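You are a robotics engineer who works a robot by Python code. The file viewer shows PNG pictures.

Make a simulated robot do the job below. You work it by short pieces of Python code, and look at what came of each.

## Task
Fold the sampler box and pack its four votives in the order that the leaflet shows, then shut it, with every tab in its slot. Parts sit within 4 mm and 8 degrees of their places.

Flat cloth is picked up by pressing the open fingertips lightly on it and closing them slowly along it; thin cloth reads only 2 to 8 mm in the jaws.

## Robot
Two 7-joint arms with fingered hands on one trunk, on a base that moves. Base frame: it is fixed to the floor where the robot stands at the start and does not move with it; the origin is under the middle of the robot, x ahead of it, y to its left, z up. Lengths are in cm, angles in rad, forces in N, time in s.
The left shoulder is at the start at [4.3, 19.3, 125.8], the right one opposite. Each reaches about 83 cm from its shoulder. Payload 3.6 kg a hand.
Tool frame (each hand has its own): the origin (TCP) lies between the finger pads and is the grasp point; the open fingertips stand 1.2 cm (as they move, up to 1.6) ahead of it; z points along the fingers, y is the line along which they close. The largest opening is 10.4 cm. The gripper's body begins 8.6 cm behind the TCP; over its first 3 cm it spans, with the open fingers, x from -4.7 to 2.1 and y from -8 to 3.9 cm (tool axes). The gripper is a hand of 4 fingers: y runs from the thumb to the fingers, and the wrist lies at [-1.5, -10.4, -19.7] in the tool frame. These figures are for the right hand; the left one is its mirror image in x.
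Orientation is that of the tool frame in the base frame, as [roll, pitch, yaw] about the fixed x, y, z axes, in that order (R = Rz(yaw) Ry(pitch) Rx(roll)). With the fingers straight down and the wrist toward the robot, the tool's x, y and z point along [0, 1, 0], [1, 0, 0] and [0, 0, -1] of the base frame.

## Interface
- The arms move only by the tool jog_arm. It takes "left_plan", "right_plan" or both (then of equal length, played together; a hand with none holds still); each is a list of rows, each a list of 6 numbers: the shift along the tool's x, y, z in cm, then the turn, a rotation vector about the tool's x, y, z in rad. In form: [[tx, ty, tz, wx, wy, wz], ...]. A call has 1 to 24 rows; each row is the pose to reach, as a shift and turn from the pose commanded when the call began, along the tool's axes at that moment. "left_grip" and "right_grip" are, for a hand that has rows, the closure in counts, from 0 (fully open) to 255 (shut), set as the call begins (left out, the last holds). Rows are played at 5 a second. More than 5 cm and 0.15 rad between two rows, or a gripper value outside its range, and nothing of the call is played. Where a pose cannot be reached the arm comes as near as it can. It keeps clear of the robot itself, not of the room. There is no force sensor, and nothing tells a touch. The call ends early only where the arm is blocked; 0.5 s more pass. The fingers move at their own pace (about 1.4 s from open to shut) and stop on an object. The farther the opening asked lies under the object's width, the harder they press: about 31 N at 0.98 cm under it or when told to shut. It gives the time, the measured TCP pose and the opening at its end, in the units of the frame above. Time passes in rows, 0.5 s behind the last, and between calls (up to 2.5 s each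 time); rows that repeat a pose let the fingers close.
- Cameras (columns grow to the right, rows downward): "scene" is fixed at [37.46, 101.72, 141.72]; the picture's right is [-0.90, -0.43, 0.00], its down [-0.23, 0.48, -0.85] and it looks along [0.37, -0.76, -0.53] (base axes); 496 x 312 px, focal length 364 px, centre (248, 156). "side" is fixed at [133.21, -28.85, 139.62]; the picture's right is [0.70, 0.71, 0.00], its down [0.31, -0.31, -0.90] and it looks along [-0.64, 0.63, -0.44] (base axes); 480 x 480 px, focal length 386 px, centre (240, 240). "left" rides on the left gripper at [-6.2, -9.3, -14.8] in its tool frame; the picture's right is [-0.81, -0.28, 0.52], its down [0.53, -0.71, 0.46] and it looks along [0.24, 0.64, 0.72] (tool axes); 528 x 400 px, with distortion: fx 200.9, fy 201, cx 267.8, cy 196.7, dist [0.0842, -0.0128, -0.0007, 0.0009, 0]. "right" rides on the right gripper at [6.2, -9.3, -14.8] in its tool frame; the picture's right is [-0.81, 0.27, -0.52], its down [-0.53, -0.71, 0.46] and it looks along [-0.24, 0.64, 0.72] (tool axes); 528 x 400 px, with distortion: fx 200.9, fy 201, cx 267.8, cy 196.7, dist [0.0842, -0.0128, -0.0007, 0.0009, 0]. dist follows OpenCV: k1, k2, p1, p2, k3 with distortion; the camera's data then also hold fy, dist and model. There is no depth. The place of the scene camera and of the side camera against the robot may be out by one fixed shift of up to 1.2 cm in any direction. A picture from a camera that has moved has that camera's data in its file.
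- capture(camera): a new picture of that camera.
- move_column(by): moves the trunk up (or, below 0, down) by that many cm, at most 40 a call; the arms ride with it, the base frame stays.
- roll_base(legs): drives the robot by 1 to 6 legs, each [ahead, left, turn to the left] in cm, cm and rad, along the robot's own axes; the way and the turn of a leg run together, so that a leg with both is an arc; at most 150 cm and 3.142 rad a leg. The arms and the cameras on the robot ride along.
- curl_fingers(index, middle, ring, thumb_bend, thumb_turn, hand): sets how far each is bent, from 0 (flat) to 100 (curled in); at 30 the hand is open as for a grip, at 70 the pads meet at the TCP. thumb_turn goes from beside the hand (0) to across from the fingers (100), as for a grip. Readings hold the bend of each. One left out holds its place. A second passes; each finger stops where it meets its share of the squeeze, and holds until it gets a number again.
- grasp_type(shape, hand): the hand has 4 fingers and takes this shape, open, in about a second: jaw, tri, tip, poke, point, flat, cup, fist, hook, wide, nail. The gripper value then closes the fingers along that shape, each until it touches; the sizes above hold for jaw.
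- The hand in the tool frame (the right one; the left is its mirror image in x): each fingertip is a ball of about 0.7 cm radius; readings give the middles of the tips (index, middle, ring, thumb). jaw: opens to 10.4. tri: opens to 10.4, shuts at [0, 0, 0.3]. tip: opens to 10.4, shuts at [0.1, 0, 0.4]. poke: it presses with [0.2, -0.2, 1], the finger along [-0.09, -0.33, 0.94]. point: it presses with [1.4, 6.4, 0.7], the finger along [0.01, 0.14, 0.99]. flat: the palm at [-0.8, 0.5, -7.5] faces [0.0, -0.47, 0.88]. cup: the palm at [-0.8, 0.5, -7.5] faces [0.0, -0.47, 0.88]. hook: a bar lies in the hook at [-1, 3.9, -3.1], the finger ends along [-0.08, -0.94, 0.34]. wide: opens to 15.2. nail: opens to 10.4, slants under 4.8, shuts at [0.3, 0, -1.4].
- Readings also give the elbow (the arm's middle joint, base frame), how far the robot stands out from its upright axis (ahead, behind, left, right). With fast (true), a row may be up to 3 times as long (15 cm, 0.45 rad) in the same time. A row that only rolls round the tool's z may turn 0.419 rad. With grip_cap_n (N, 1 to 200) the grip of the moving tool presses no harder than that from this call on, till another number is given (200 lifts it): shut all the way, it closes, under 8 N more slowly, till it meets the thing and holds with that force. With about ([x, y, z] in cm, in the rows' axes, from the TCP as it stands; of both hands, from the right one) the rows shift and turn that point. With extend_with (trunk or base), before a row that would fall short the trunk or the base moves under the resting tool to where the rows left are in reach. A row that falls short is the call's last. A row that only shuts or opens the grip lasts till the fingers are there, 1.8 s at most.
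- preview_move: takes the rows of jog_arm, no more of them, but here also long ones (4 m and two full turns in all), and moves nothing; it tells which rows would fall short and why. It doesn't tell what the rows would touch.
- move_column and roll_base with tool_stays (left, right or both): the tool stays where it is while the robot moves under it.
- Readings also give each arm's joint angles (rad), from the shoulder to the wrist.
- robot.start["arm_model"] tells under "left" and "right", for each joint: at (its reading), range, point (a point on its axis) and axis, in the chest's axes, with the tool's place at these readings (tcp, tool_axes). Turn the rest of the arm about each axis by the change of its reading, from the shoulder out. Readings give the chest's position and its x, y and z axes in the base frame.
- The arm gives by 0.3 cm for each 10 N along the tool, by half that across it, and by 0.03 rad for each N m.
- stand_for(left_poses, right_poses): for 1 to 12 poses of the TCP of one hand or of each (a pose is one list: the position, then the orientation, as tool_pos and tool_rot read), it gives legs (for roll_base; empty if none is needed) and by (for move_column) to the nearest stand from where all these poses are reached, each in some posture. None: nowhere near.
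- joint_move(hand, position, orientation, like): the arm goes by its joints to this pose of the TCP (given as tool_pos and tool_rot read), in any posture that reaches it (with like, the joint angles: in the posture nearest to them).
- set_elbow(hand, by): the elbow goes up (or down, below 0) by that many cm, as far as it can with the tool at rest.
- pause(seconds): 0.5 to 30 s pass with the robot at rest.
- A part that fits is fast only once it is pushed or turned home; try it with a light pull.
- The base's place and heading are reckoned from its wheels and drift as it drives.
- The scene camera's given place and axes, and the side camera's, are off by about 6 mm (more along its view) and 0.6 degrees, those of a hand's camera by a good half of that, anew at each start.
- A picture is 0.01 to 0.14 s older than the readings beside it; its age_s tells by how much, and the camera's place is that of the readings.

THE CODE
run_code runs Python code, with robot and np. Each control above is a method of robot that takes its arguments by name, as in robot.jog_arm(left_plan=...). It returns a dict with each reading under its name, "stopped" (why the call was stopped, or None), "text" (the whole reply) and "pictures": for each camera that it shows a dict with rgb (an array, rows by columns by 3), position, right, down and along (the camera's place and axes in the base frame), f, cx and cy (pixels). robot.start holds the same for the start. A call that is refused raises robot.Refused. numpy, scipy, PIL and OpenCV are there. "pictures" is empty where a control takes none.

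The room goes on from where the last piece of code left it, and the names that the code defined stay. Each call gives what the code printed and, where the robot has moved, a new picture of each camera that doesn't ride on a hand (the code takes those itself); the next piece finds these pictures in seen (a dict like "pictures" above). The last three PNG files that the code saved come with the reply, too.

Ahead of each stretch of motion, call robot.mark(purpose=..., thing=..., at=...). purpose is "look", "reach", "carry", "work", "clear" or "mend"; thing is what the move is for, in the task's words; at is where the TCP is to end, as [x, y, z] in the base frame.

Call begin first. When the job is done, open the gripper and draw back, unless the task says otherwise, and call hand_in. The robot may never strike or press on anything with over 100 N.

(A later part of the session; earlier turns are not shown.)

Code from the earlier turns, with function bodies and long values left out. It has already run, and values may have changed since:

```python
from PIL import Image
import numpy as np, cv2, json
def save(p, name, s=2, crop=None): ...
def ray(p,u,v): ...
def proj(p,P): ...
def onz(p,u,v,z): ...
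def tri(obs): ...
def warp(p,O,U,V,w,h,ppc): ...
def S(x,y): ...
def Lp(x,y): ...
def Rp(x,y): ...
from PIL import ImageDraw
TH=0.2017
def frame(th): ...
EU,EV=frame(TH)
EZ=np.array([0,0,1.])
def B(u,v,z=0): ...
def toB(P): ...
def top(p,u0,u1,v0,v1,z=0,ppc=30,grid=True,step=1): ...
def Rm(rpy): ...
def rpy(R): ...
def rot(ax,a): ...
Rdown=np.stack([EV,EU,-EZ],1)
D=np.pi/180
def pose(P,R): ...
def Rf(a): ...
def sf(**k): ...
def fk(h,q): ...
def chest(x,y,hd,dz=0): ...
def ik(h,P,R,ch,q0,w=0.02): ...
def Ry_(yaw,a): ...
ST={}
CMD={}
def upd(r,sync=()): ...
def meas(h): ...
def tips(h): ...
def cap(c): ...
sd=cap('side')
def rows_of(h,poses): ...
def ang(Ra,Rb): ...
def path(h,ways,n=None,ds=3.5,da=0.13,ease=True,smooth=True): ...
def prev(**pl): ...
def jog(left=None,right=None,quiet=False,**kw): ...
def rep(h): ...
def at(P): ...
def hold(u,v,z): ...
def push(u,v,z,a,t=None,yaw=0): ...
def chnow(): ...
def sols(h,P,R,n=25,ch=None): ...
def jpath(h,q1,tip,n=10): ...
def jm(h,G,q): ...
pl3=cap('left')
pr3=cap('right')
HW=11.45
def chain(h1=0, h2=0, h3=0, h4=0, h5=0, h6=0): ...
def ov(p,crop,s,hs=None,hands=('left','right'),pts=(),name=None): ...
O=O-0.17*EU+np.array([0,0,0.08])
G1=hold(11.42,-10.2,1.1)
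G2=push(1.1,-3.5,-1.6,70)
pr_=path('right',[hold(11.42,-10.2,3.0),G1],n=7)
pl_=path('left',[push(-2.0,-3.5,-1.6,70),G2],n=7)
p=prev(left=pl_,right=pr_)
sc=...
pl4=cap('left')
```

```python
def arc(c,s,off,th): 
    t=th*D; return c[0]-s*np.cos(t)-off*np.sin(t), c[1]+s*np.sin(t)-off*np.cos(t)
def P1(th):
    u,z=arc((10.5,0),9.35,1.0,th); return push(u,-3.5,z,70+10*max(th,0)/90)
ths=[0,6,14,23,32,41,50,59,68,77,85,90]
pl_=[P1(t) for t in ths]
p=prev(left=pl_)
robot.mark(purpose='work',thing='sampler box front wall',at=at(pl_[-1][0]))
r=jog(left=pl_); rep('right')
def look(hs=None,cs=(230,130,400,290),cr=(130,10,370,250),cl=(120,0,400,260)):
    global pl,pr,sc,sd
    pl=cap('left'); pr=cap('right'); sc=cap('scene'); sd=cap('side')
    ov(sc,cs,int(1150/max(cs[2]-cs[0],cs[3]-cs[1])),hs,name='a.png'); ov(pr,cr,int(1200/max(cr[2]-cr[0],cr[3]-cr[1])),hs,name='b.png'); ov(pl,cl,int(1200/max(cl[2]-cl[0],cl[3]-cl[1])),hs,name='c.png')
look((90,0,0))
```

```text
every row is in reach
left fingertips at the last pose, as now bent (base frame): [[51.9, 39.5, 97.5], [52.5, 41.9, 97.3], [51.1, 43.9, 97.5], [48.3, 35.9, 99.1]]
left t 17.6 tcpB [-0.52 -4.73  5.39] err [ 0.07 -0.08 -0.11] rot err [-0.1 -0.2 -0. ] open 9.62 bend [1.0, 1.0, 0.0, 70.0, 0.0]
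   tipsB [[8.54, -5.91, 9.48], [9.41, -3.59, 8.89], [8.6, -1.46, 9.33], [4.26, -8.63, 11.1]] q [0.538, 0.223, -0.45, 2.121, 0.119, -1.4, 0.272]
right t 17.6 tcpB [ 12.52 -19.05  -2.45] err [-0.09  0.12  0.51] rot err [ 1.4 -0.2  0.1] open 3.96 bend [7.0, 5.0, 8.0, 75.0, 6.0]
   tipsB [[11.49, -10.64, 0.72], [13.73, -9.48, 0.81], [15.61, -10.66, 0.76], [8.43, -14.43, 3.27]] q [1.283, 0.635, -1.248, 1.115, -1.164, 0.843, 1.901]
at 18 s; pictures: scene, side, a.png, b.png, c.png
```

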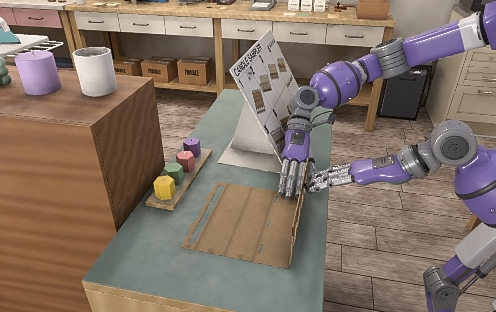

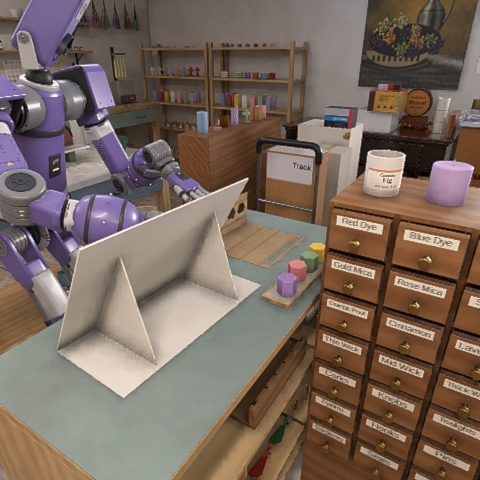

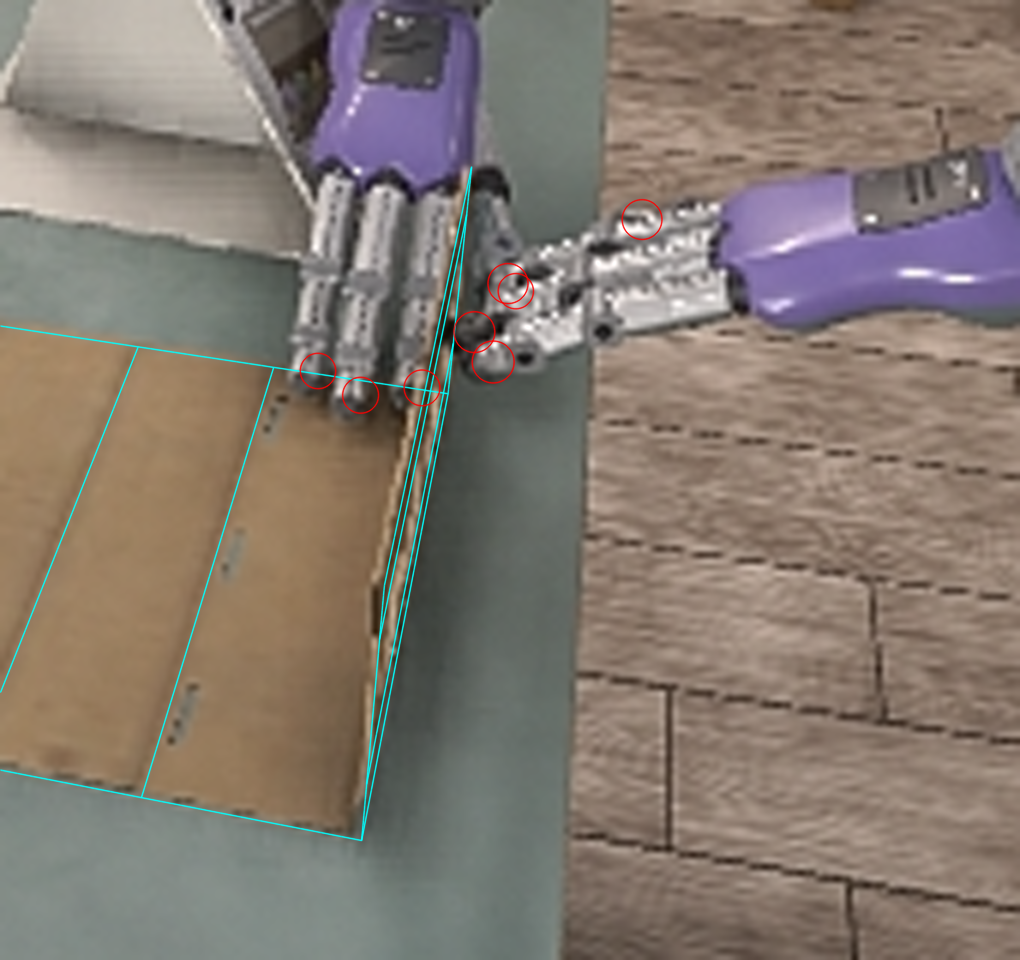

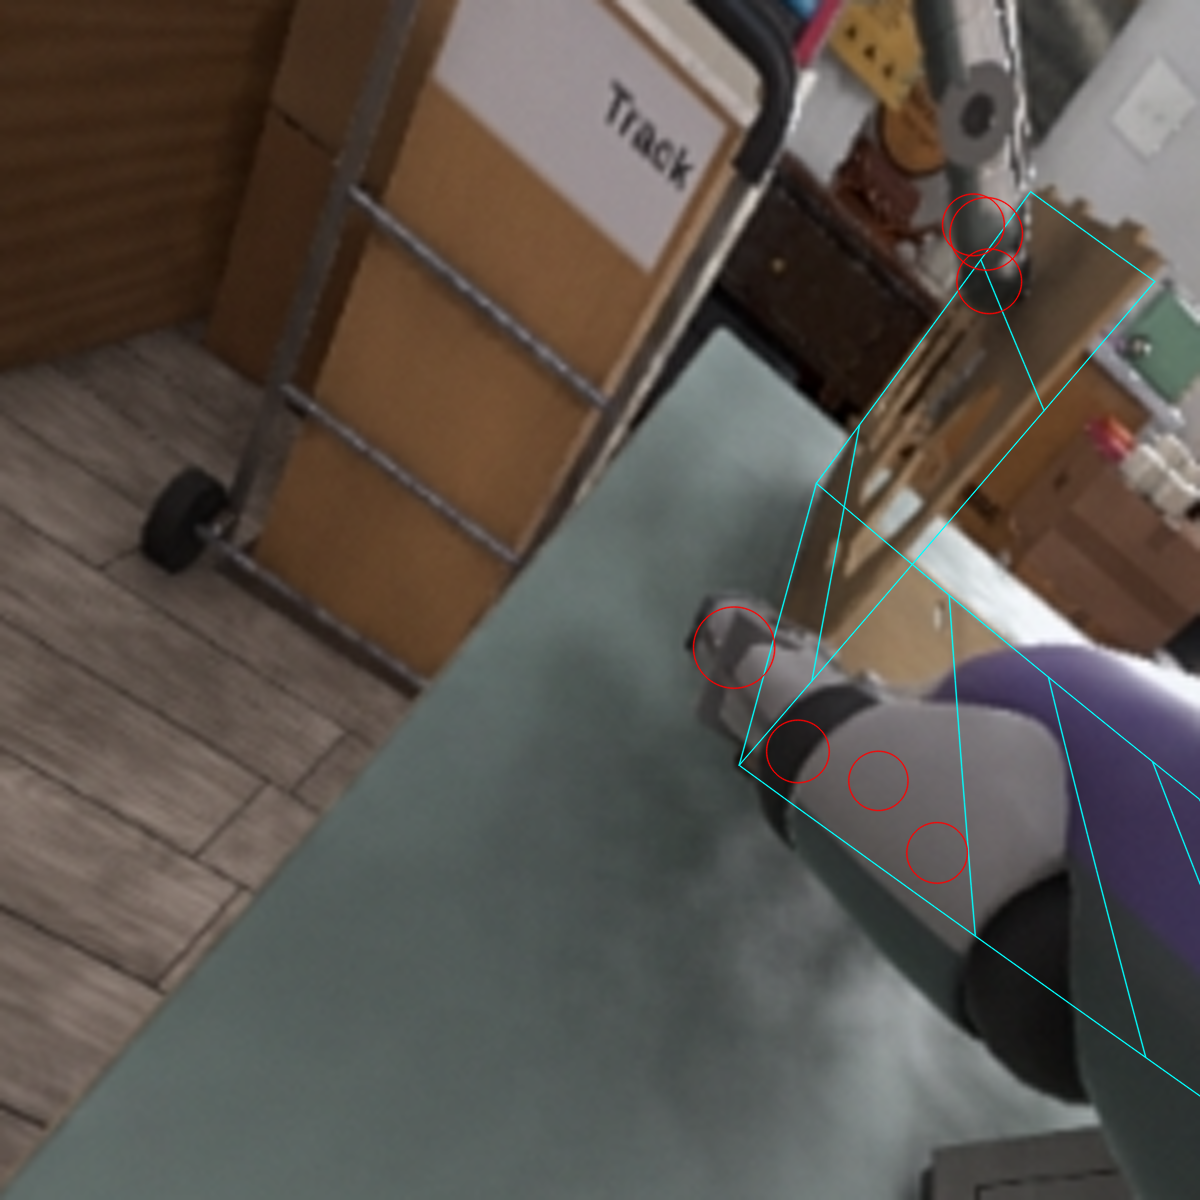

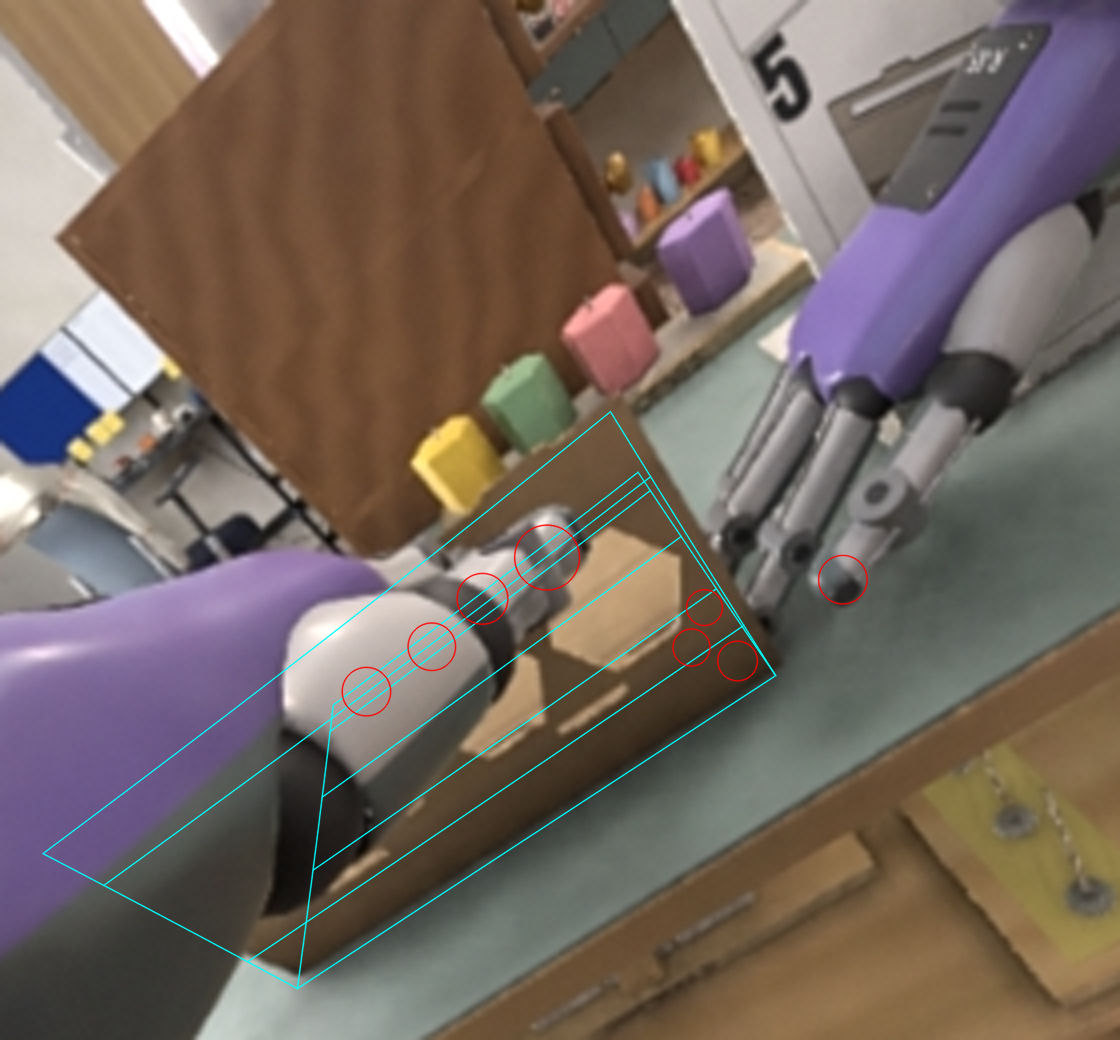

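```python
robot.mark(purpose='work',thing='sampler box deck',at=at(B(12,-3,4)))
r=upd(robot.grasp_type(shape='jaw',hand='left')); rep('left'); rep('right')
look((80,0,0))
```

```text
left t 18.7 tcpB [-0.5  -4.61  5.33] err [ 0.1   0.04 -0.17] rot err [-0.  -0.2 -0.1] open 9.95 bend [29.0, 28.0, 27.0, 33.0, 93.0]
   tipsB [[5.33, -5.23, 6.21], [5.72, -3.47, 6.04], [5.77, -1.89, 6.6], [-5.61, -5.4, 3.93]] q [0.536, 0.225, -0.45, 2.119, 0.119, -1.395, 0.272]
right t 18.7 tcpB [ 12.53 -19.21  -2.63] err [-0.08 -0.03  0.33] rot err [ 1.1 -0.3  0.1] open 3.93 bend [5.0, 4.0, 8.0, 74.0, 6.0]
   tipsB [[11.48, -10.72, 0.84], [13.7, -9.62, 0.75], [15.66, -10.78, 0.69], [8.43, -14.56, 3.06]] q [1.285, 0.635, -1.25, 1.117, -1.166, 0.841, 1.904]
at 19 s; pictures: scene, side, a.png, b.png, c.png
```

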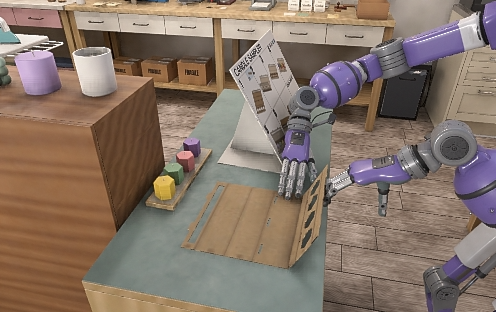

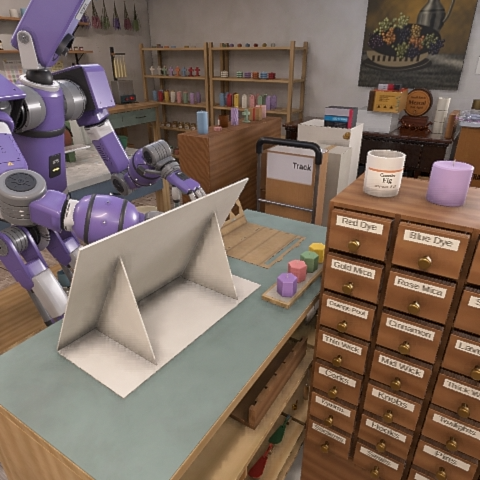

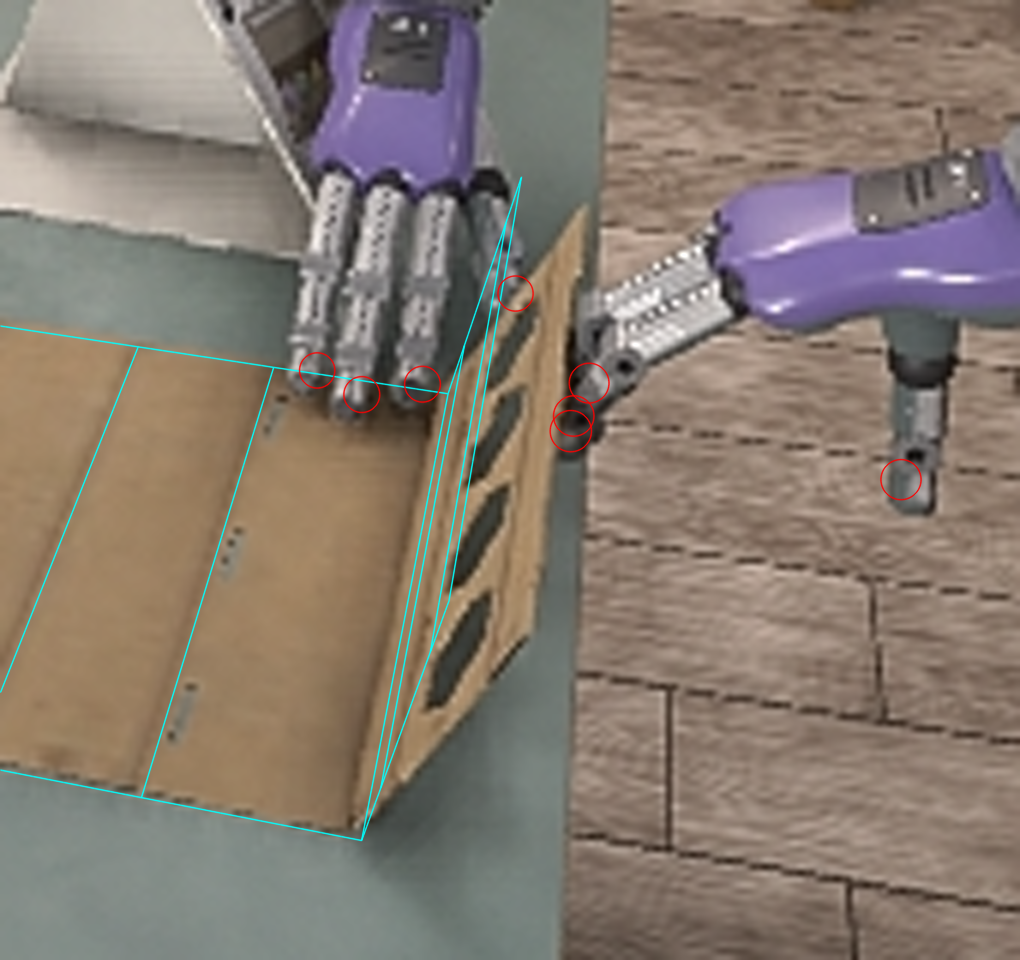

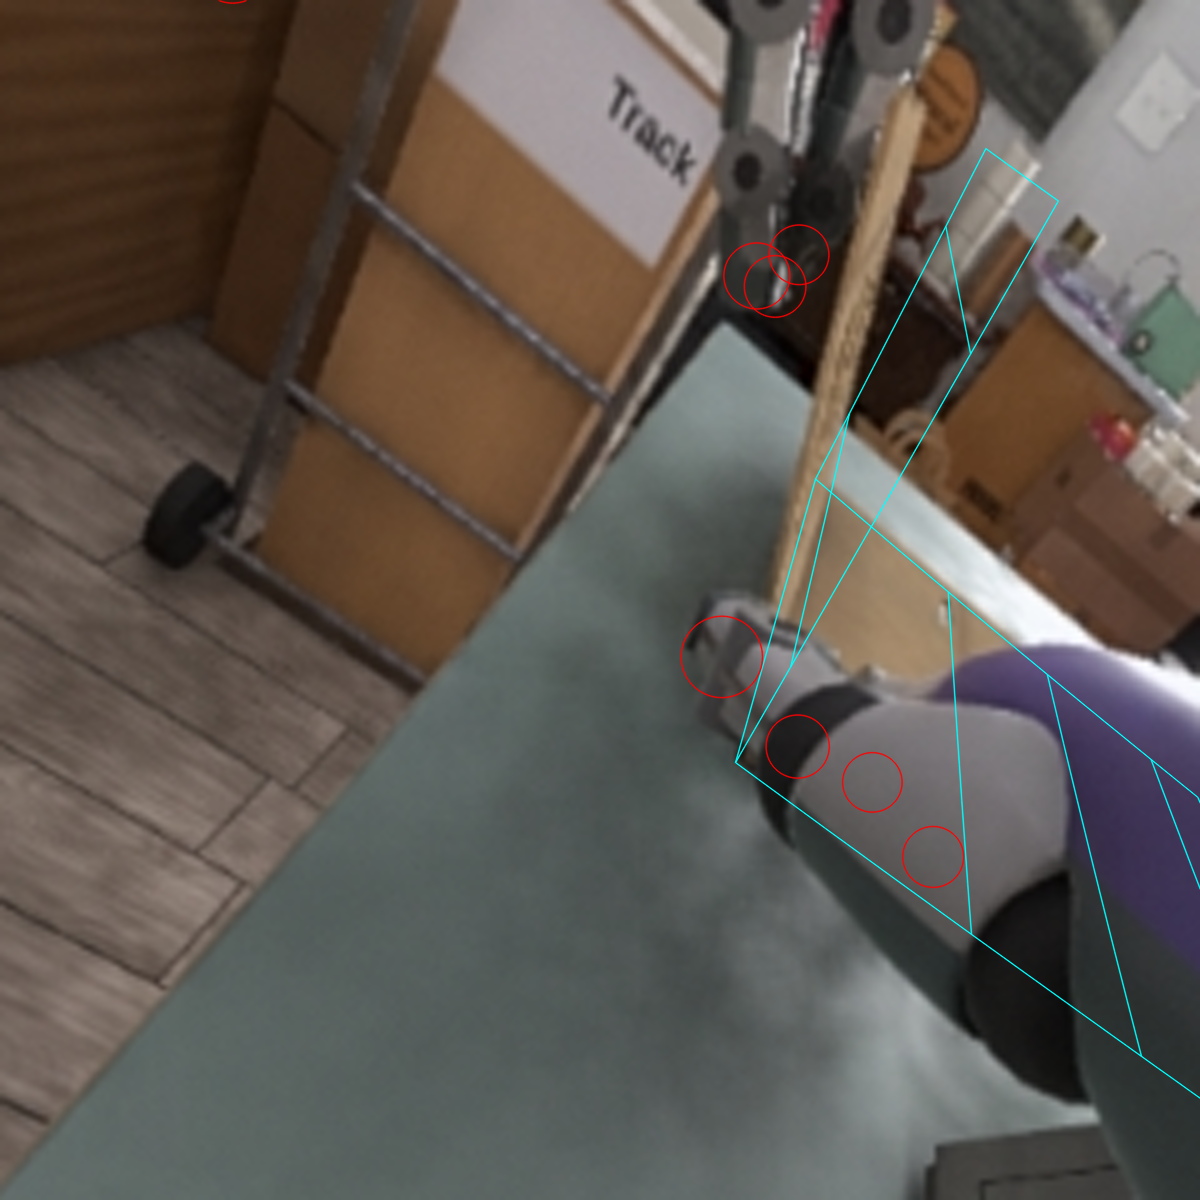

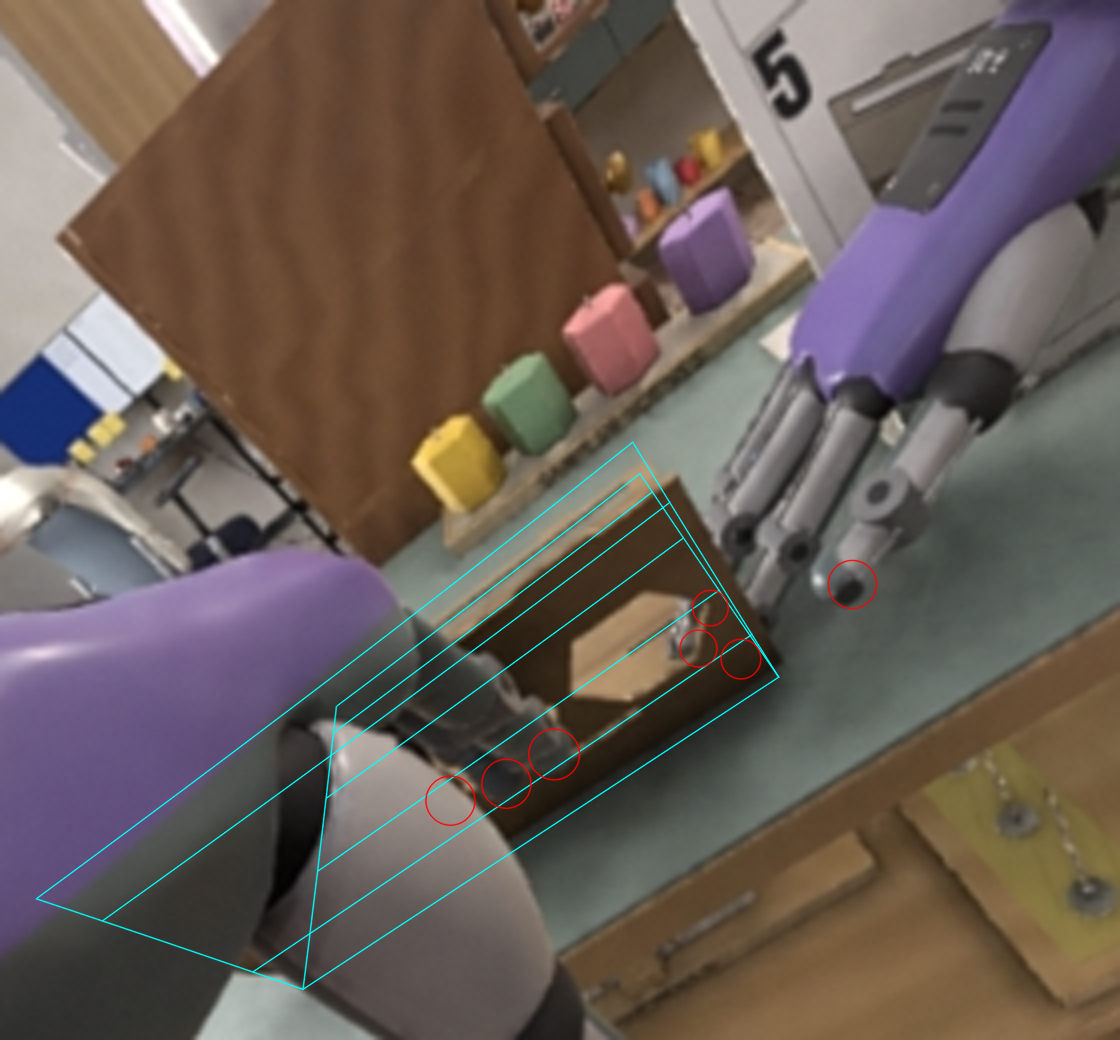

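```python
SOFF=-0.17*EU+np.array([0,0,0.08])
_cap=cap
def cap(c):
    p=dict(robot.capture(camera=c)['pictures'][c])
    if c=='scene': p['position']=np.array(p['position'])+SOFF
    return p
def onv(p,x,y,v,crop=(0,0),s=1):
    o,d=ray(p,crop[0]+(x+.5)/s-.5,crop[1]+(y+.5)/s-.5); t=(v-toB(o)[1])/(d@EV); return toB(o+t*d)
def onzB(p,x,y,z,crop=(0,0),s=1):
    o,d=ray(p,crop[0]+(x+.5)/s-.5,crop[1]+(y+.5)/s-.5); t=(z-toB(o)[2])/d[2]; return toB(o+t*d)
def side(p,v,u0=2,u1=24,z0=-2,z1=13,ppc=50,flip=False):
    a=warp(p,B(u0,v,z1),EU,-EZ,u1-u0,z1-z0,ppc); im=Image.fromarray(a); d=ImageDraw.Draw(im)
    for u in range(int(u0),int(u1)+1):
        d.text(((u-u0)*ppc+2,2),str(u),fill=(255,255,0))
        for z in range(int(z0),int(z1)+1):
            x,y=(u-u0)*ppc,(z1-z)*ppc; d.ellipse([x-1,y-1,x+1,y+1],fill=(0,255,255))
    for z in range(int(z0),int(z1)+1): d.text((2,(z1-z)*ppc-5),str(z),fill=(255,255,0))
    return np.array(im)
sc=cap('scene')
Image.fromarray(side(sc,11.35)).save('a.png'); Image.fromarray(side(pr,-11.55)).save('b.png')
Image.fromarray(top(sc,8,35,-14,14,ppc=32)).save('c.png')
```

```text
at 19 s; pictures: a.png, b.png, c.png
```

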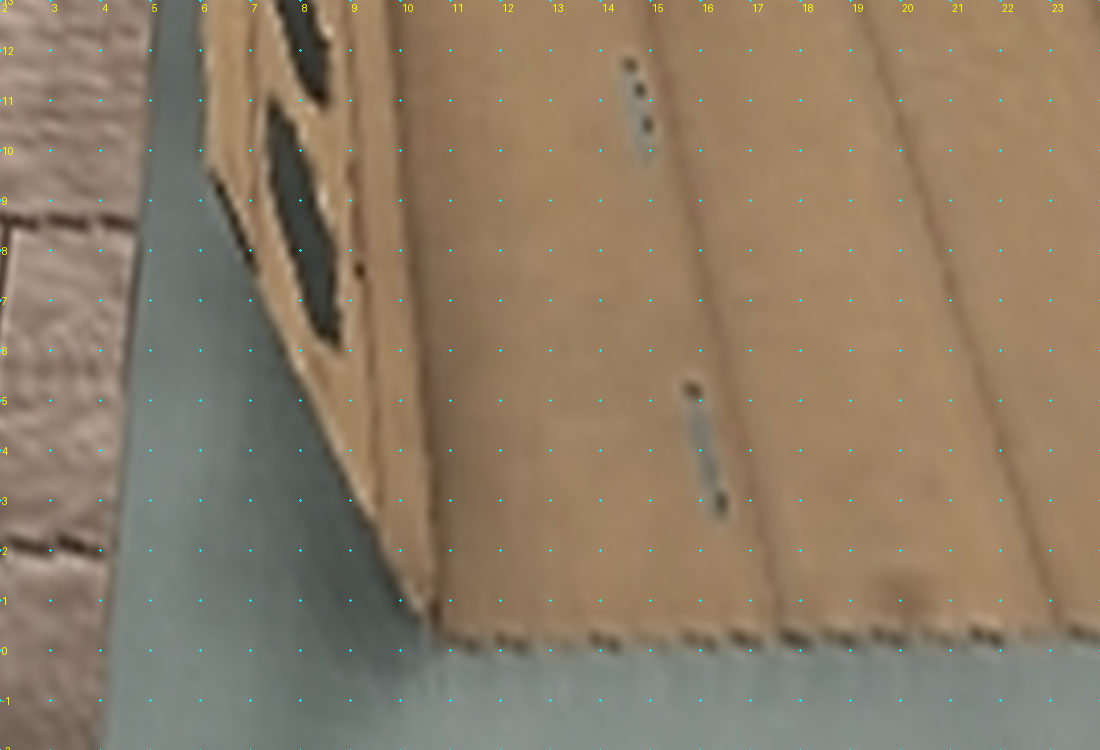

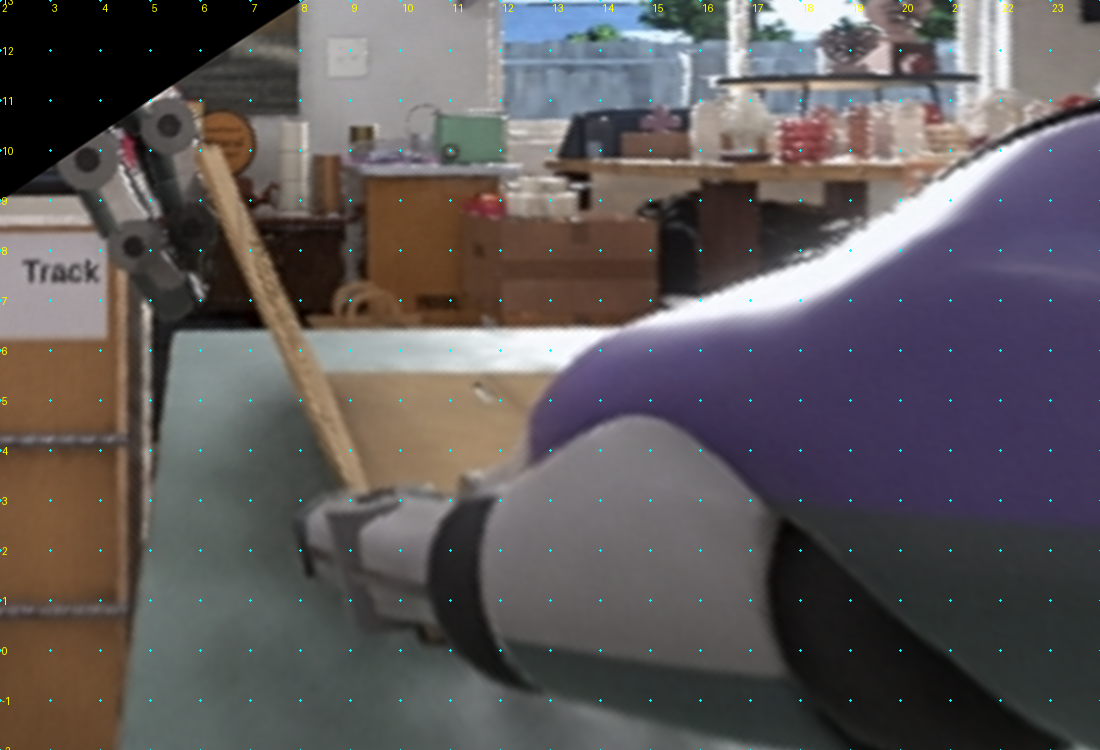

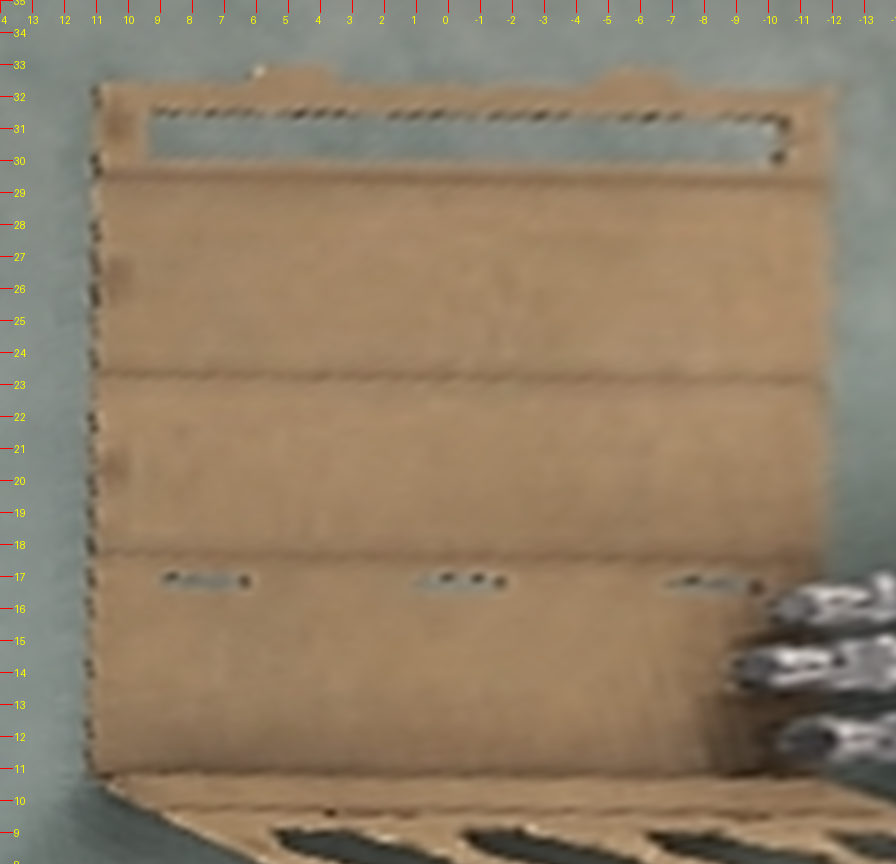

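```python
def reframe(du,dv,dth,about=(15,0)):
    global O,TH,EU,EV,Rdown
    C=B(about[0]+du,about[1]+dv); TH+=dth; EU,EV=frame(TH); O=C-about[0]*EU-about[1]*EV; Rdown=np.stack([EV,EU,-EZ],1)
reframe(0.15,-0.3,-0.007)
LJ=np.array([1.18,5.89,0.39]); VP=-3.3
def PA(c,s,th,a,off=1.05):
    u,z=arc(c,s,off,th); return push(u,VP,z,a,LJ)
H2c=(11.35,2.35)
pl_=[PA((10.5,0),8.2,62,79),PA((10.5,0),9.3,63,78)]+[PA((10.5,0),9.4,t,78+(t-63)*0.08) for t in(70,79,88,97,105,112)]+[PA(H2c,6.95,t,82+(t-112)*0.22) for t in(121,130,139,147,154,160)]
p=prev(left=pl_)
robot.mark(purpose='work',thing='sampler box deck',at=at(pl_[-1][0]))
r=jog(left=pl_); rep('right')
def look2(vl=11.45,**k):
    global pl,pr,sc,sd
    pl=cap('left'); pr=cap('right'); sc=cap('scene'); sd=cap('side')
    Image.fromarray(np.vstack([side(sc,vl,z1=9),side(pr,-11.45,z1=9)])).save('a.png')
    ov(sc,(200,130,370,290),6,None,name='b.png'); ov(pl,(120,0,400,260),4,None,name='c.png')
look2()
```

```text
every row is in reach
left fingertips at the last pose, as now bent (base frame): [[60.4, 41.7, 93.7], [60.0, 43.3, 93.7], [60.3, 45.0, 94.1], [49.1, 40.0, 94.4]]
left t 22.4 tcpB [11.52 -4.57  6.56] err [-0.13 -0.09  0.19] rot err [-0.2 -0.3 -0.1] open 10.21 bend [32.0, 31.0, 30.0, 30.0, 97.0]
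   tipsB [[16.97, -5.19, 5.94], [17.34, -3.47, 5.98], [17.47, -1.93, 6.39], [5.53, -4.63, 6.61]] q [1.11, 0.171, -0.679, 1.45, 0.403, -1.405, 0.37]
right t 22.4 tcpB [ 12.64 -18.91  -2.65] err [ 0.05 -0.02  0.31] rot err [ 1.2 -0.3 -0.1] open 3.91 bend [3.0, 4.0, 7.0, 74.0, 5.0]
   tipsB [[11.58, -10.29, 0.98], [13.84, -9.26, 0.67], [15.69, -10.35, 0.7], [8.53, -14.28, 3.05]] q [1.281, 0.635, -1.25, 1.114, -1.166, 0.84, 1.902]
at 22 s; pictures: scene, side, a.png, b.png, c.png
```

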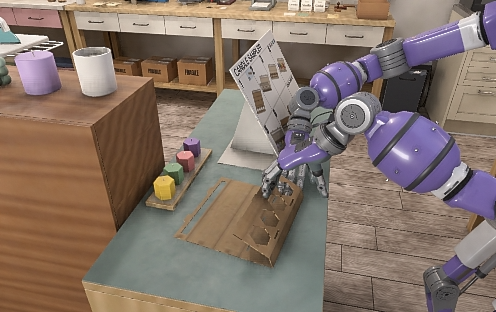

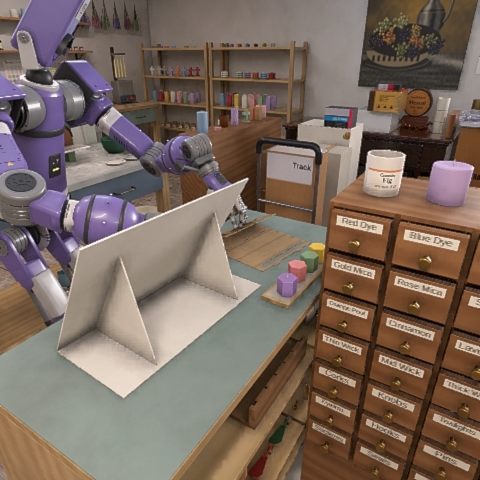

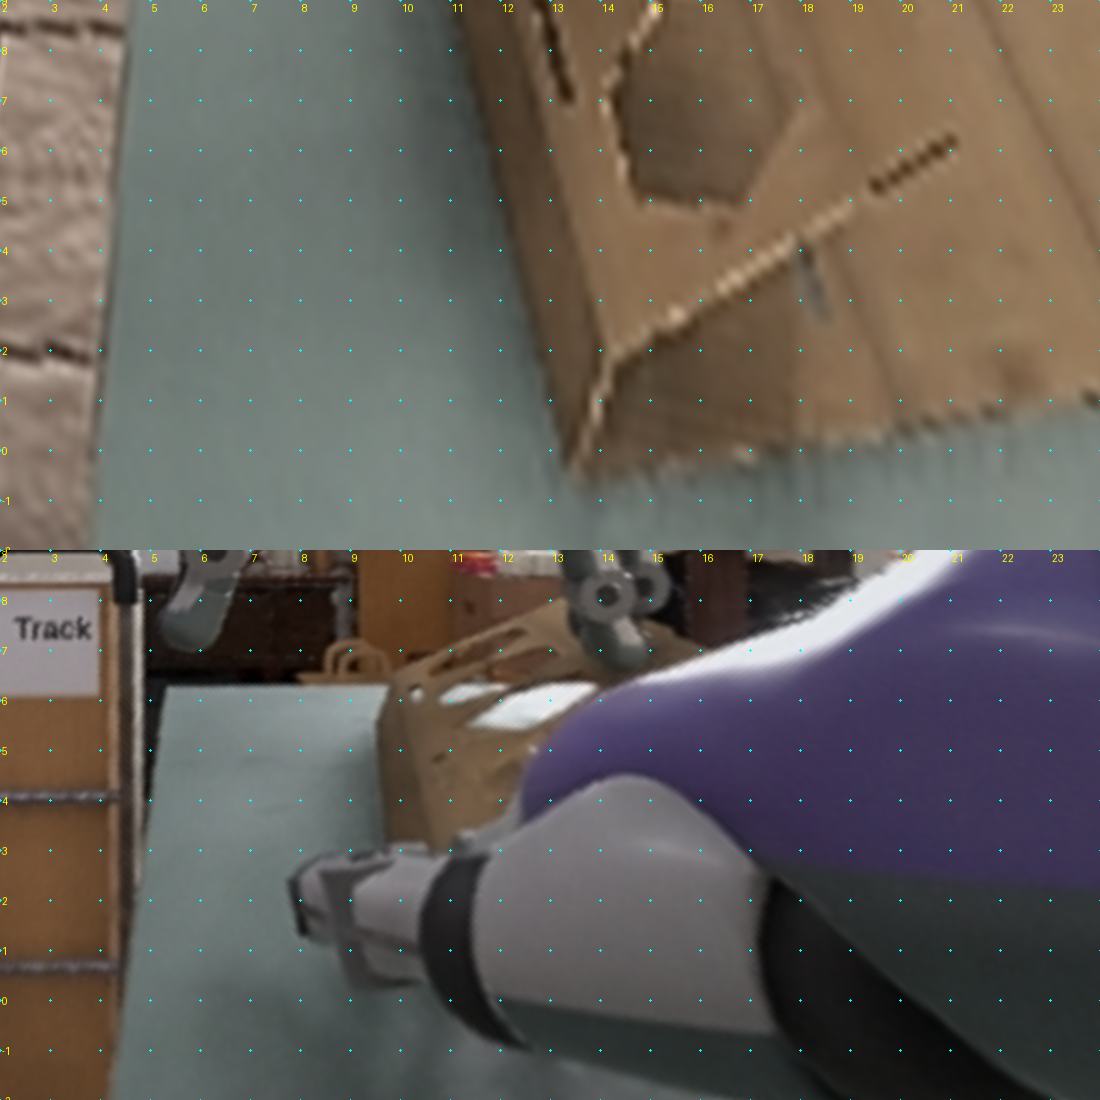

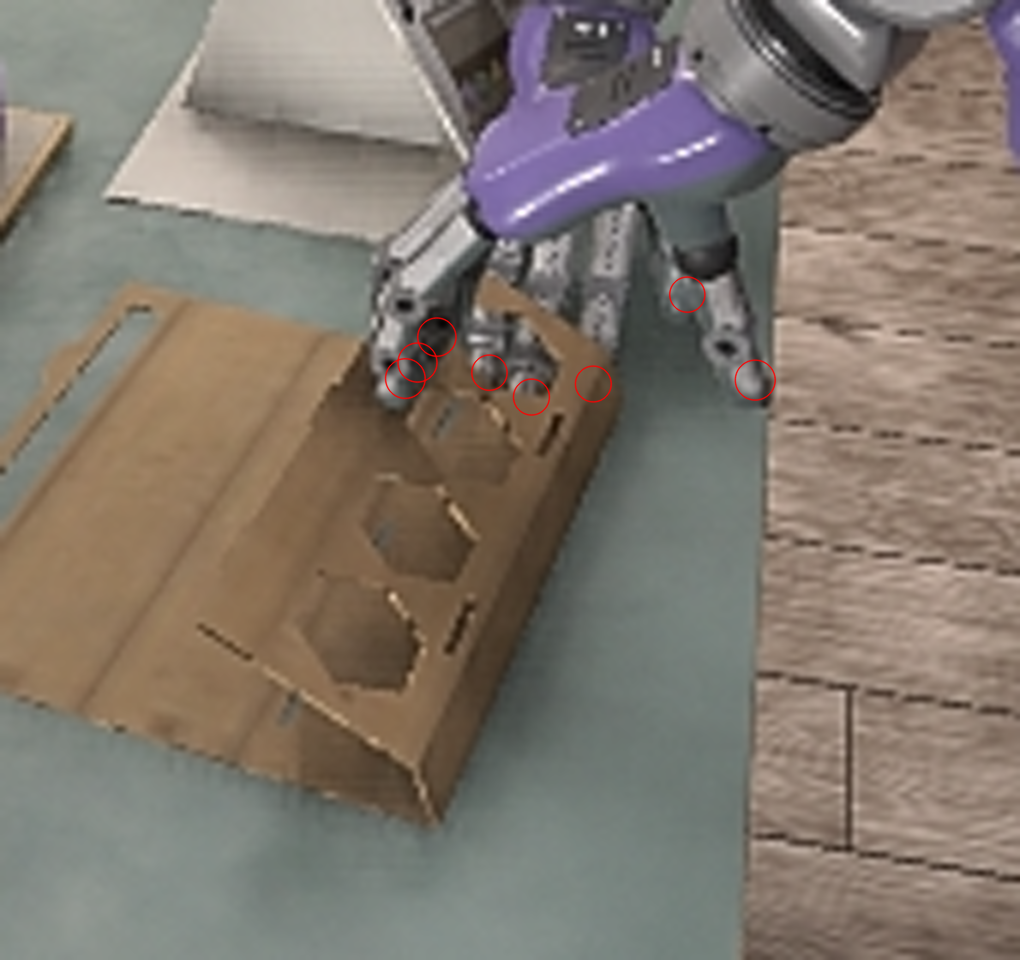

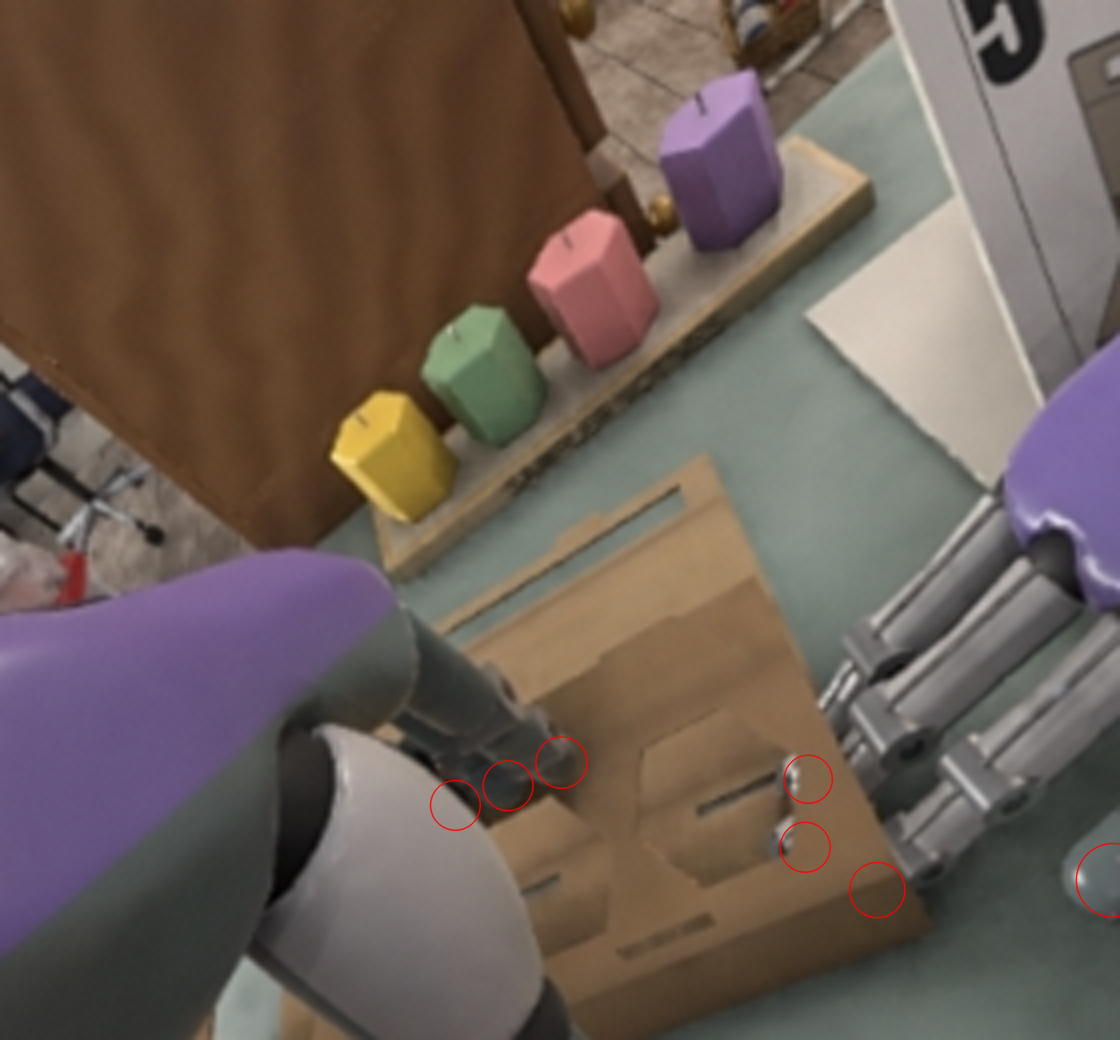

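```python
Image.fromarray(np.hstack([top(sc,8,36,-17,14,ppc=28),top(pl,8,36,-17,14,ppc=28)])).save('c.png')
```

```text
at 22 s; pictures: c.png
```

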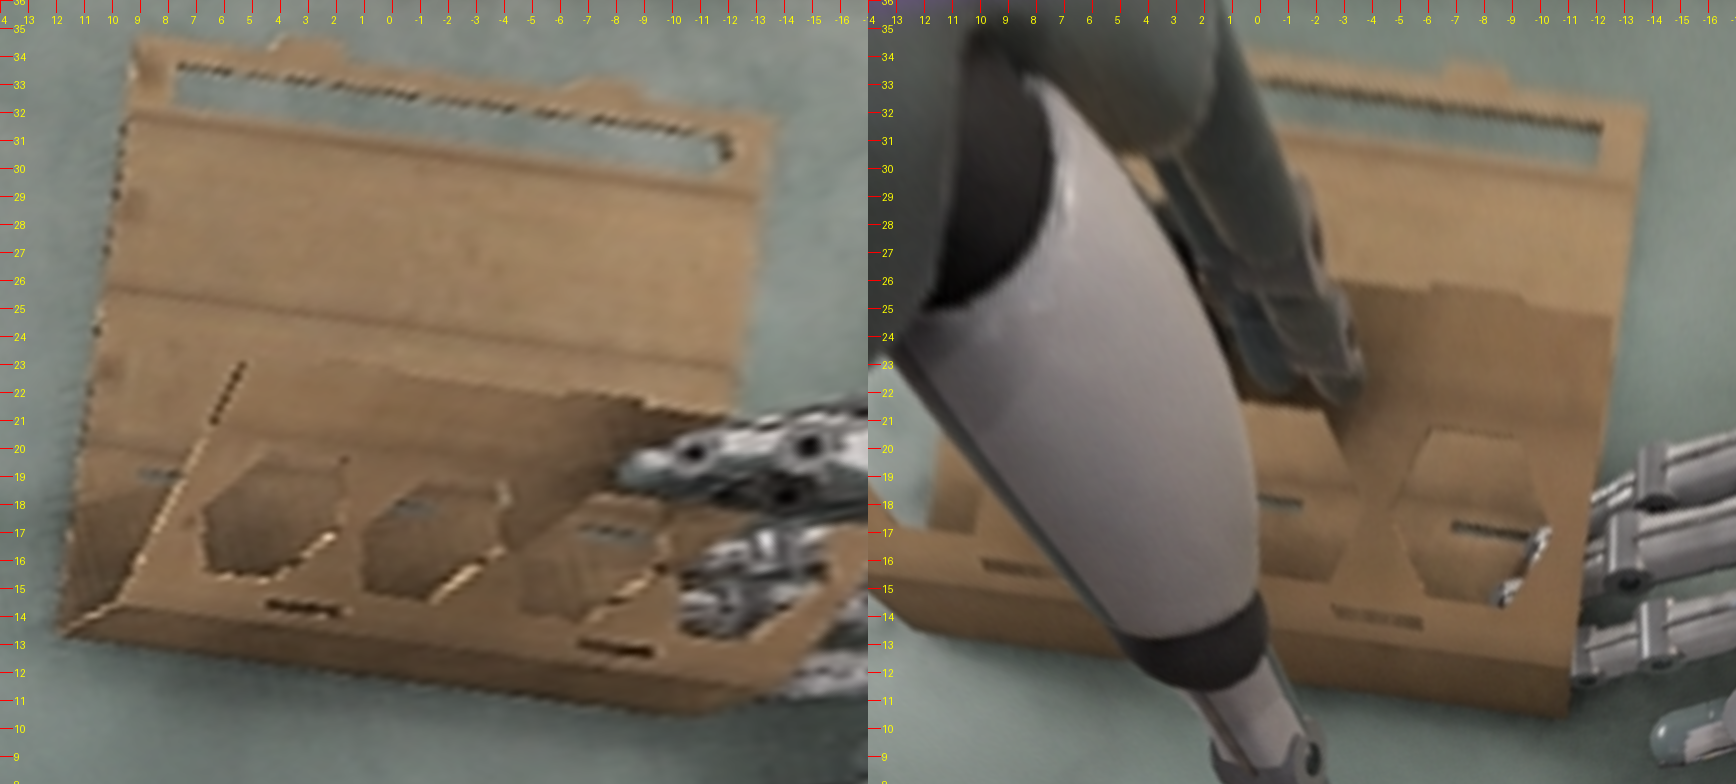

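```python
reframe(1.08,-2.28,-0.124,about=(32.2,0))
rep('left'); rep('right')
Image.fromarray(np.hstack([top(sc,8,36,-14,14,ppc=28),top(pl,8,36,-14,14,ppc=28)])).save('c.png')
Image.fromarray(np.vstack([side(sc,11.45,z1=9),side(pl,-11.45,z1=9)])).save('a.png')
save(sd,'b.png',9,(200,190,320,280))
```

```text
left t 22.4 tcpB [10.89 -4.96  6.56] err [-0.12 -0.11  0.19] rot err [-0.2 -0.4 -0.1] open 10.21 bend [32.0, 31.0, 30.0, 30.0, 97.0]
   tipsB [[16.38, -4.9, 5.94], [16.53, -3.15, 5.98], [16.47, -1.6, 6.39], [4.95, -5.76, 6.61]] q [1.11, 0.171, -0.679, 1.45, 0.403, -1.405, 0.37]
right t 22.4 tcpB [ 13.78 -19.05  -2.65] err [ 0.05 -0.01  0.31] rot err [ 1.2 -0.1 -0.1] open 3.91 bend [3.0, 4.0, 7.0, 74.0, 5.0]
   tipsB [[11.66, -10.64, 0.98], [13.77, -9.33, 0.67], [15.75, -10.18, 0.7], [9.12, -14.97, 3.05]] q [1.281, 0.635, -1.25, 1.114, -1.166, 0.84, 1.902]
at 22 s; pictures: c.png, a.png, b.png
```

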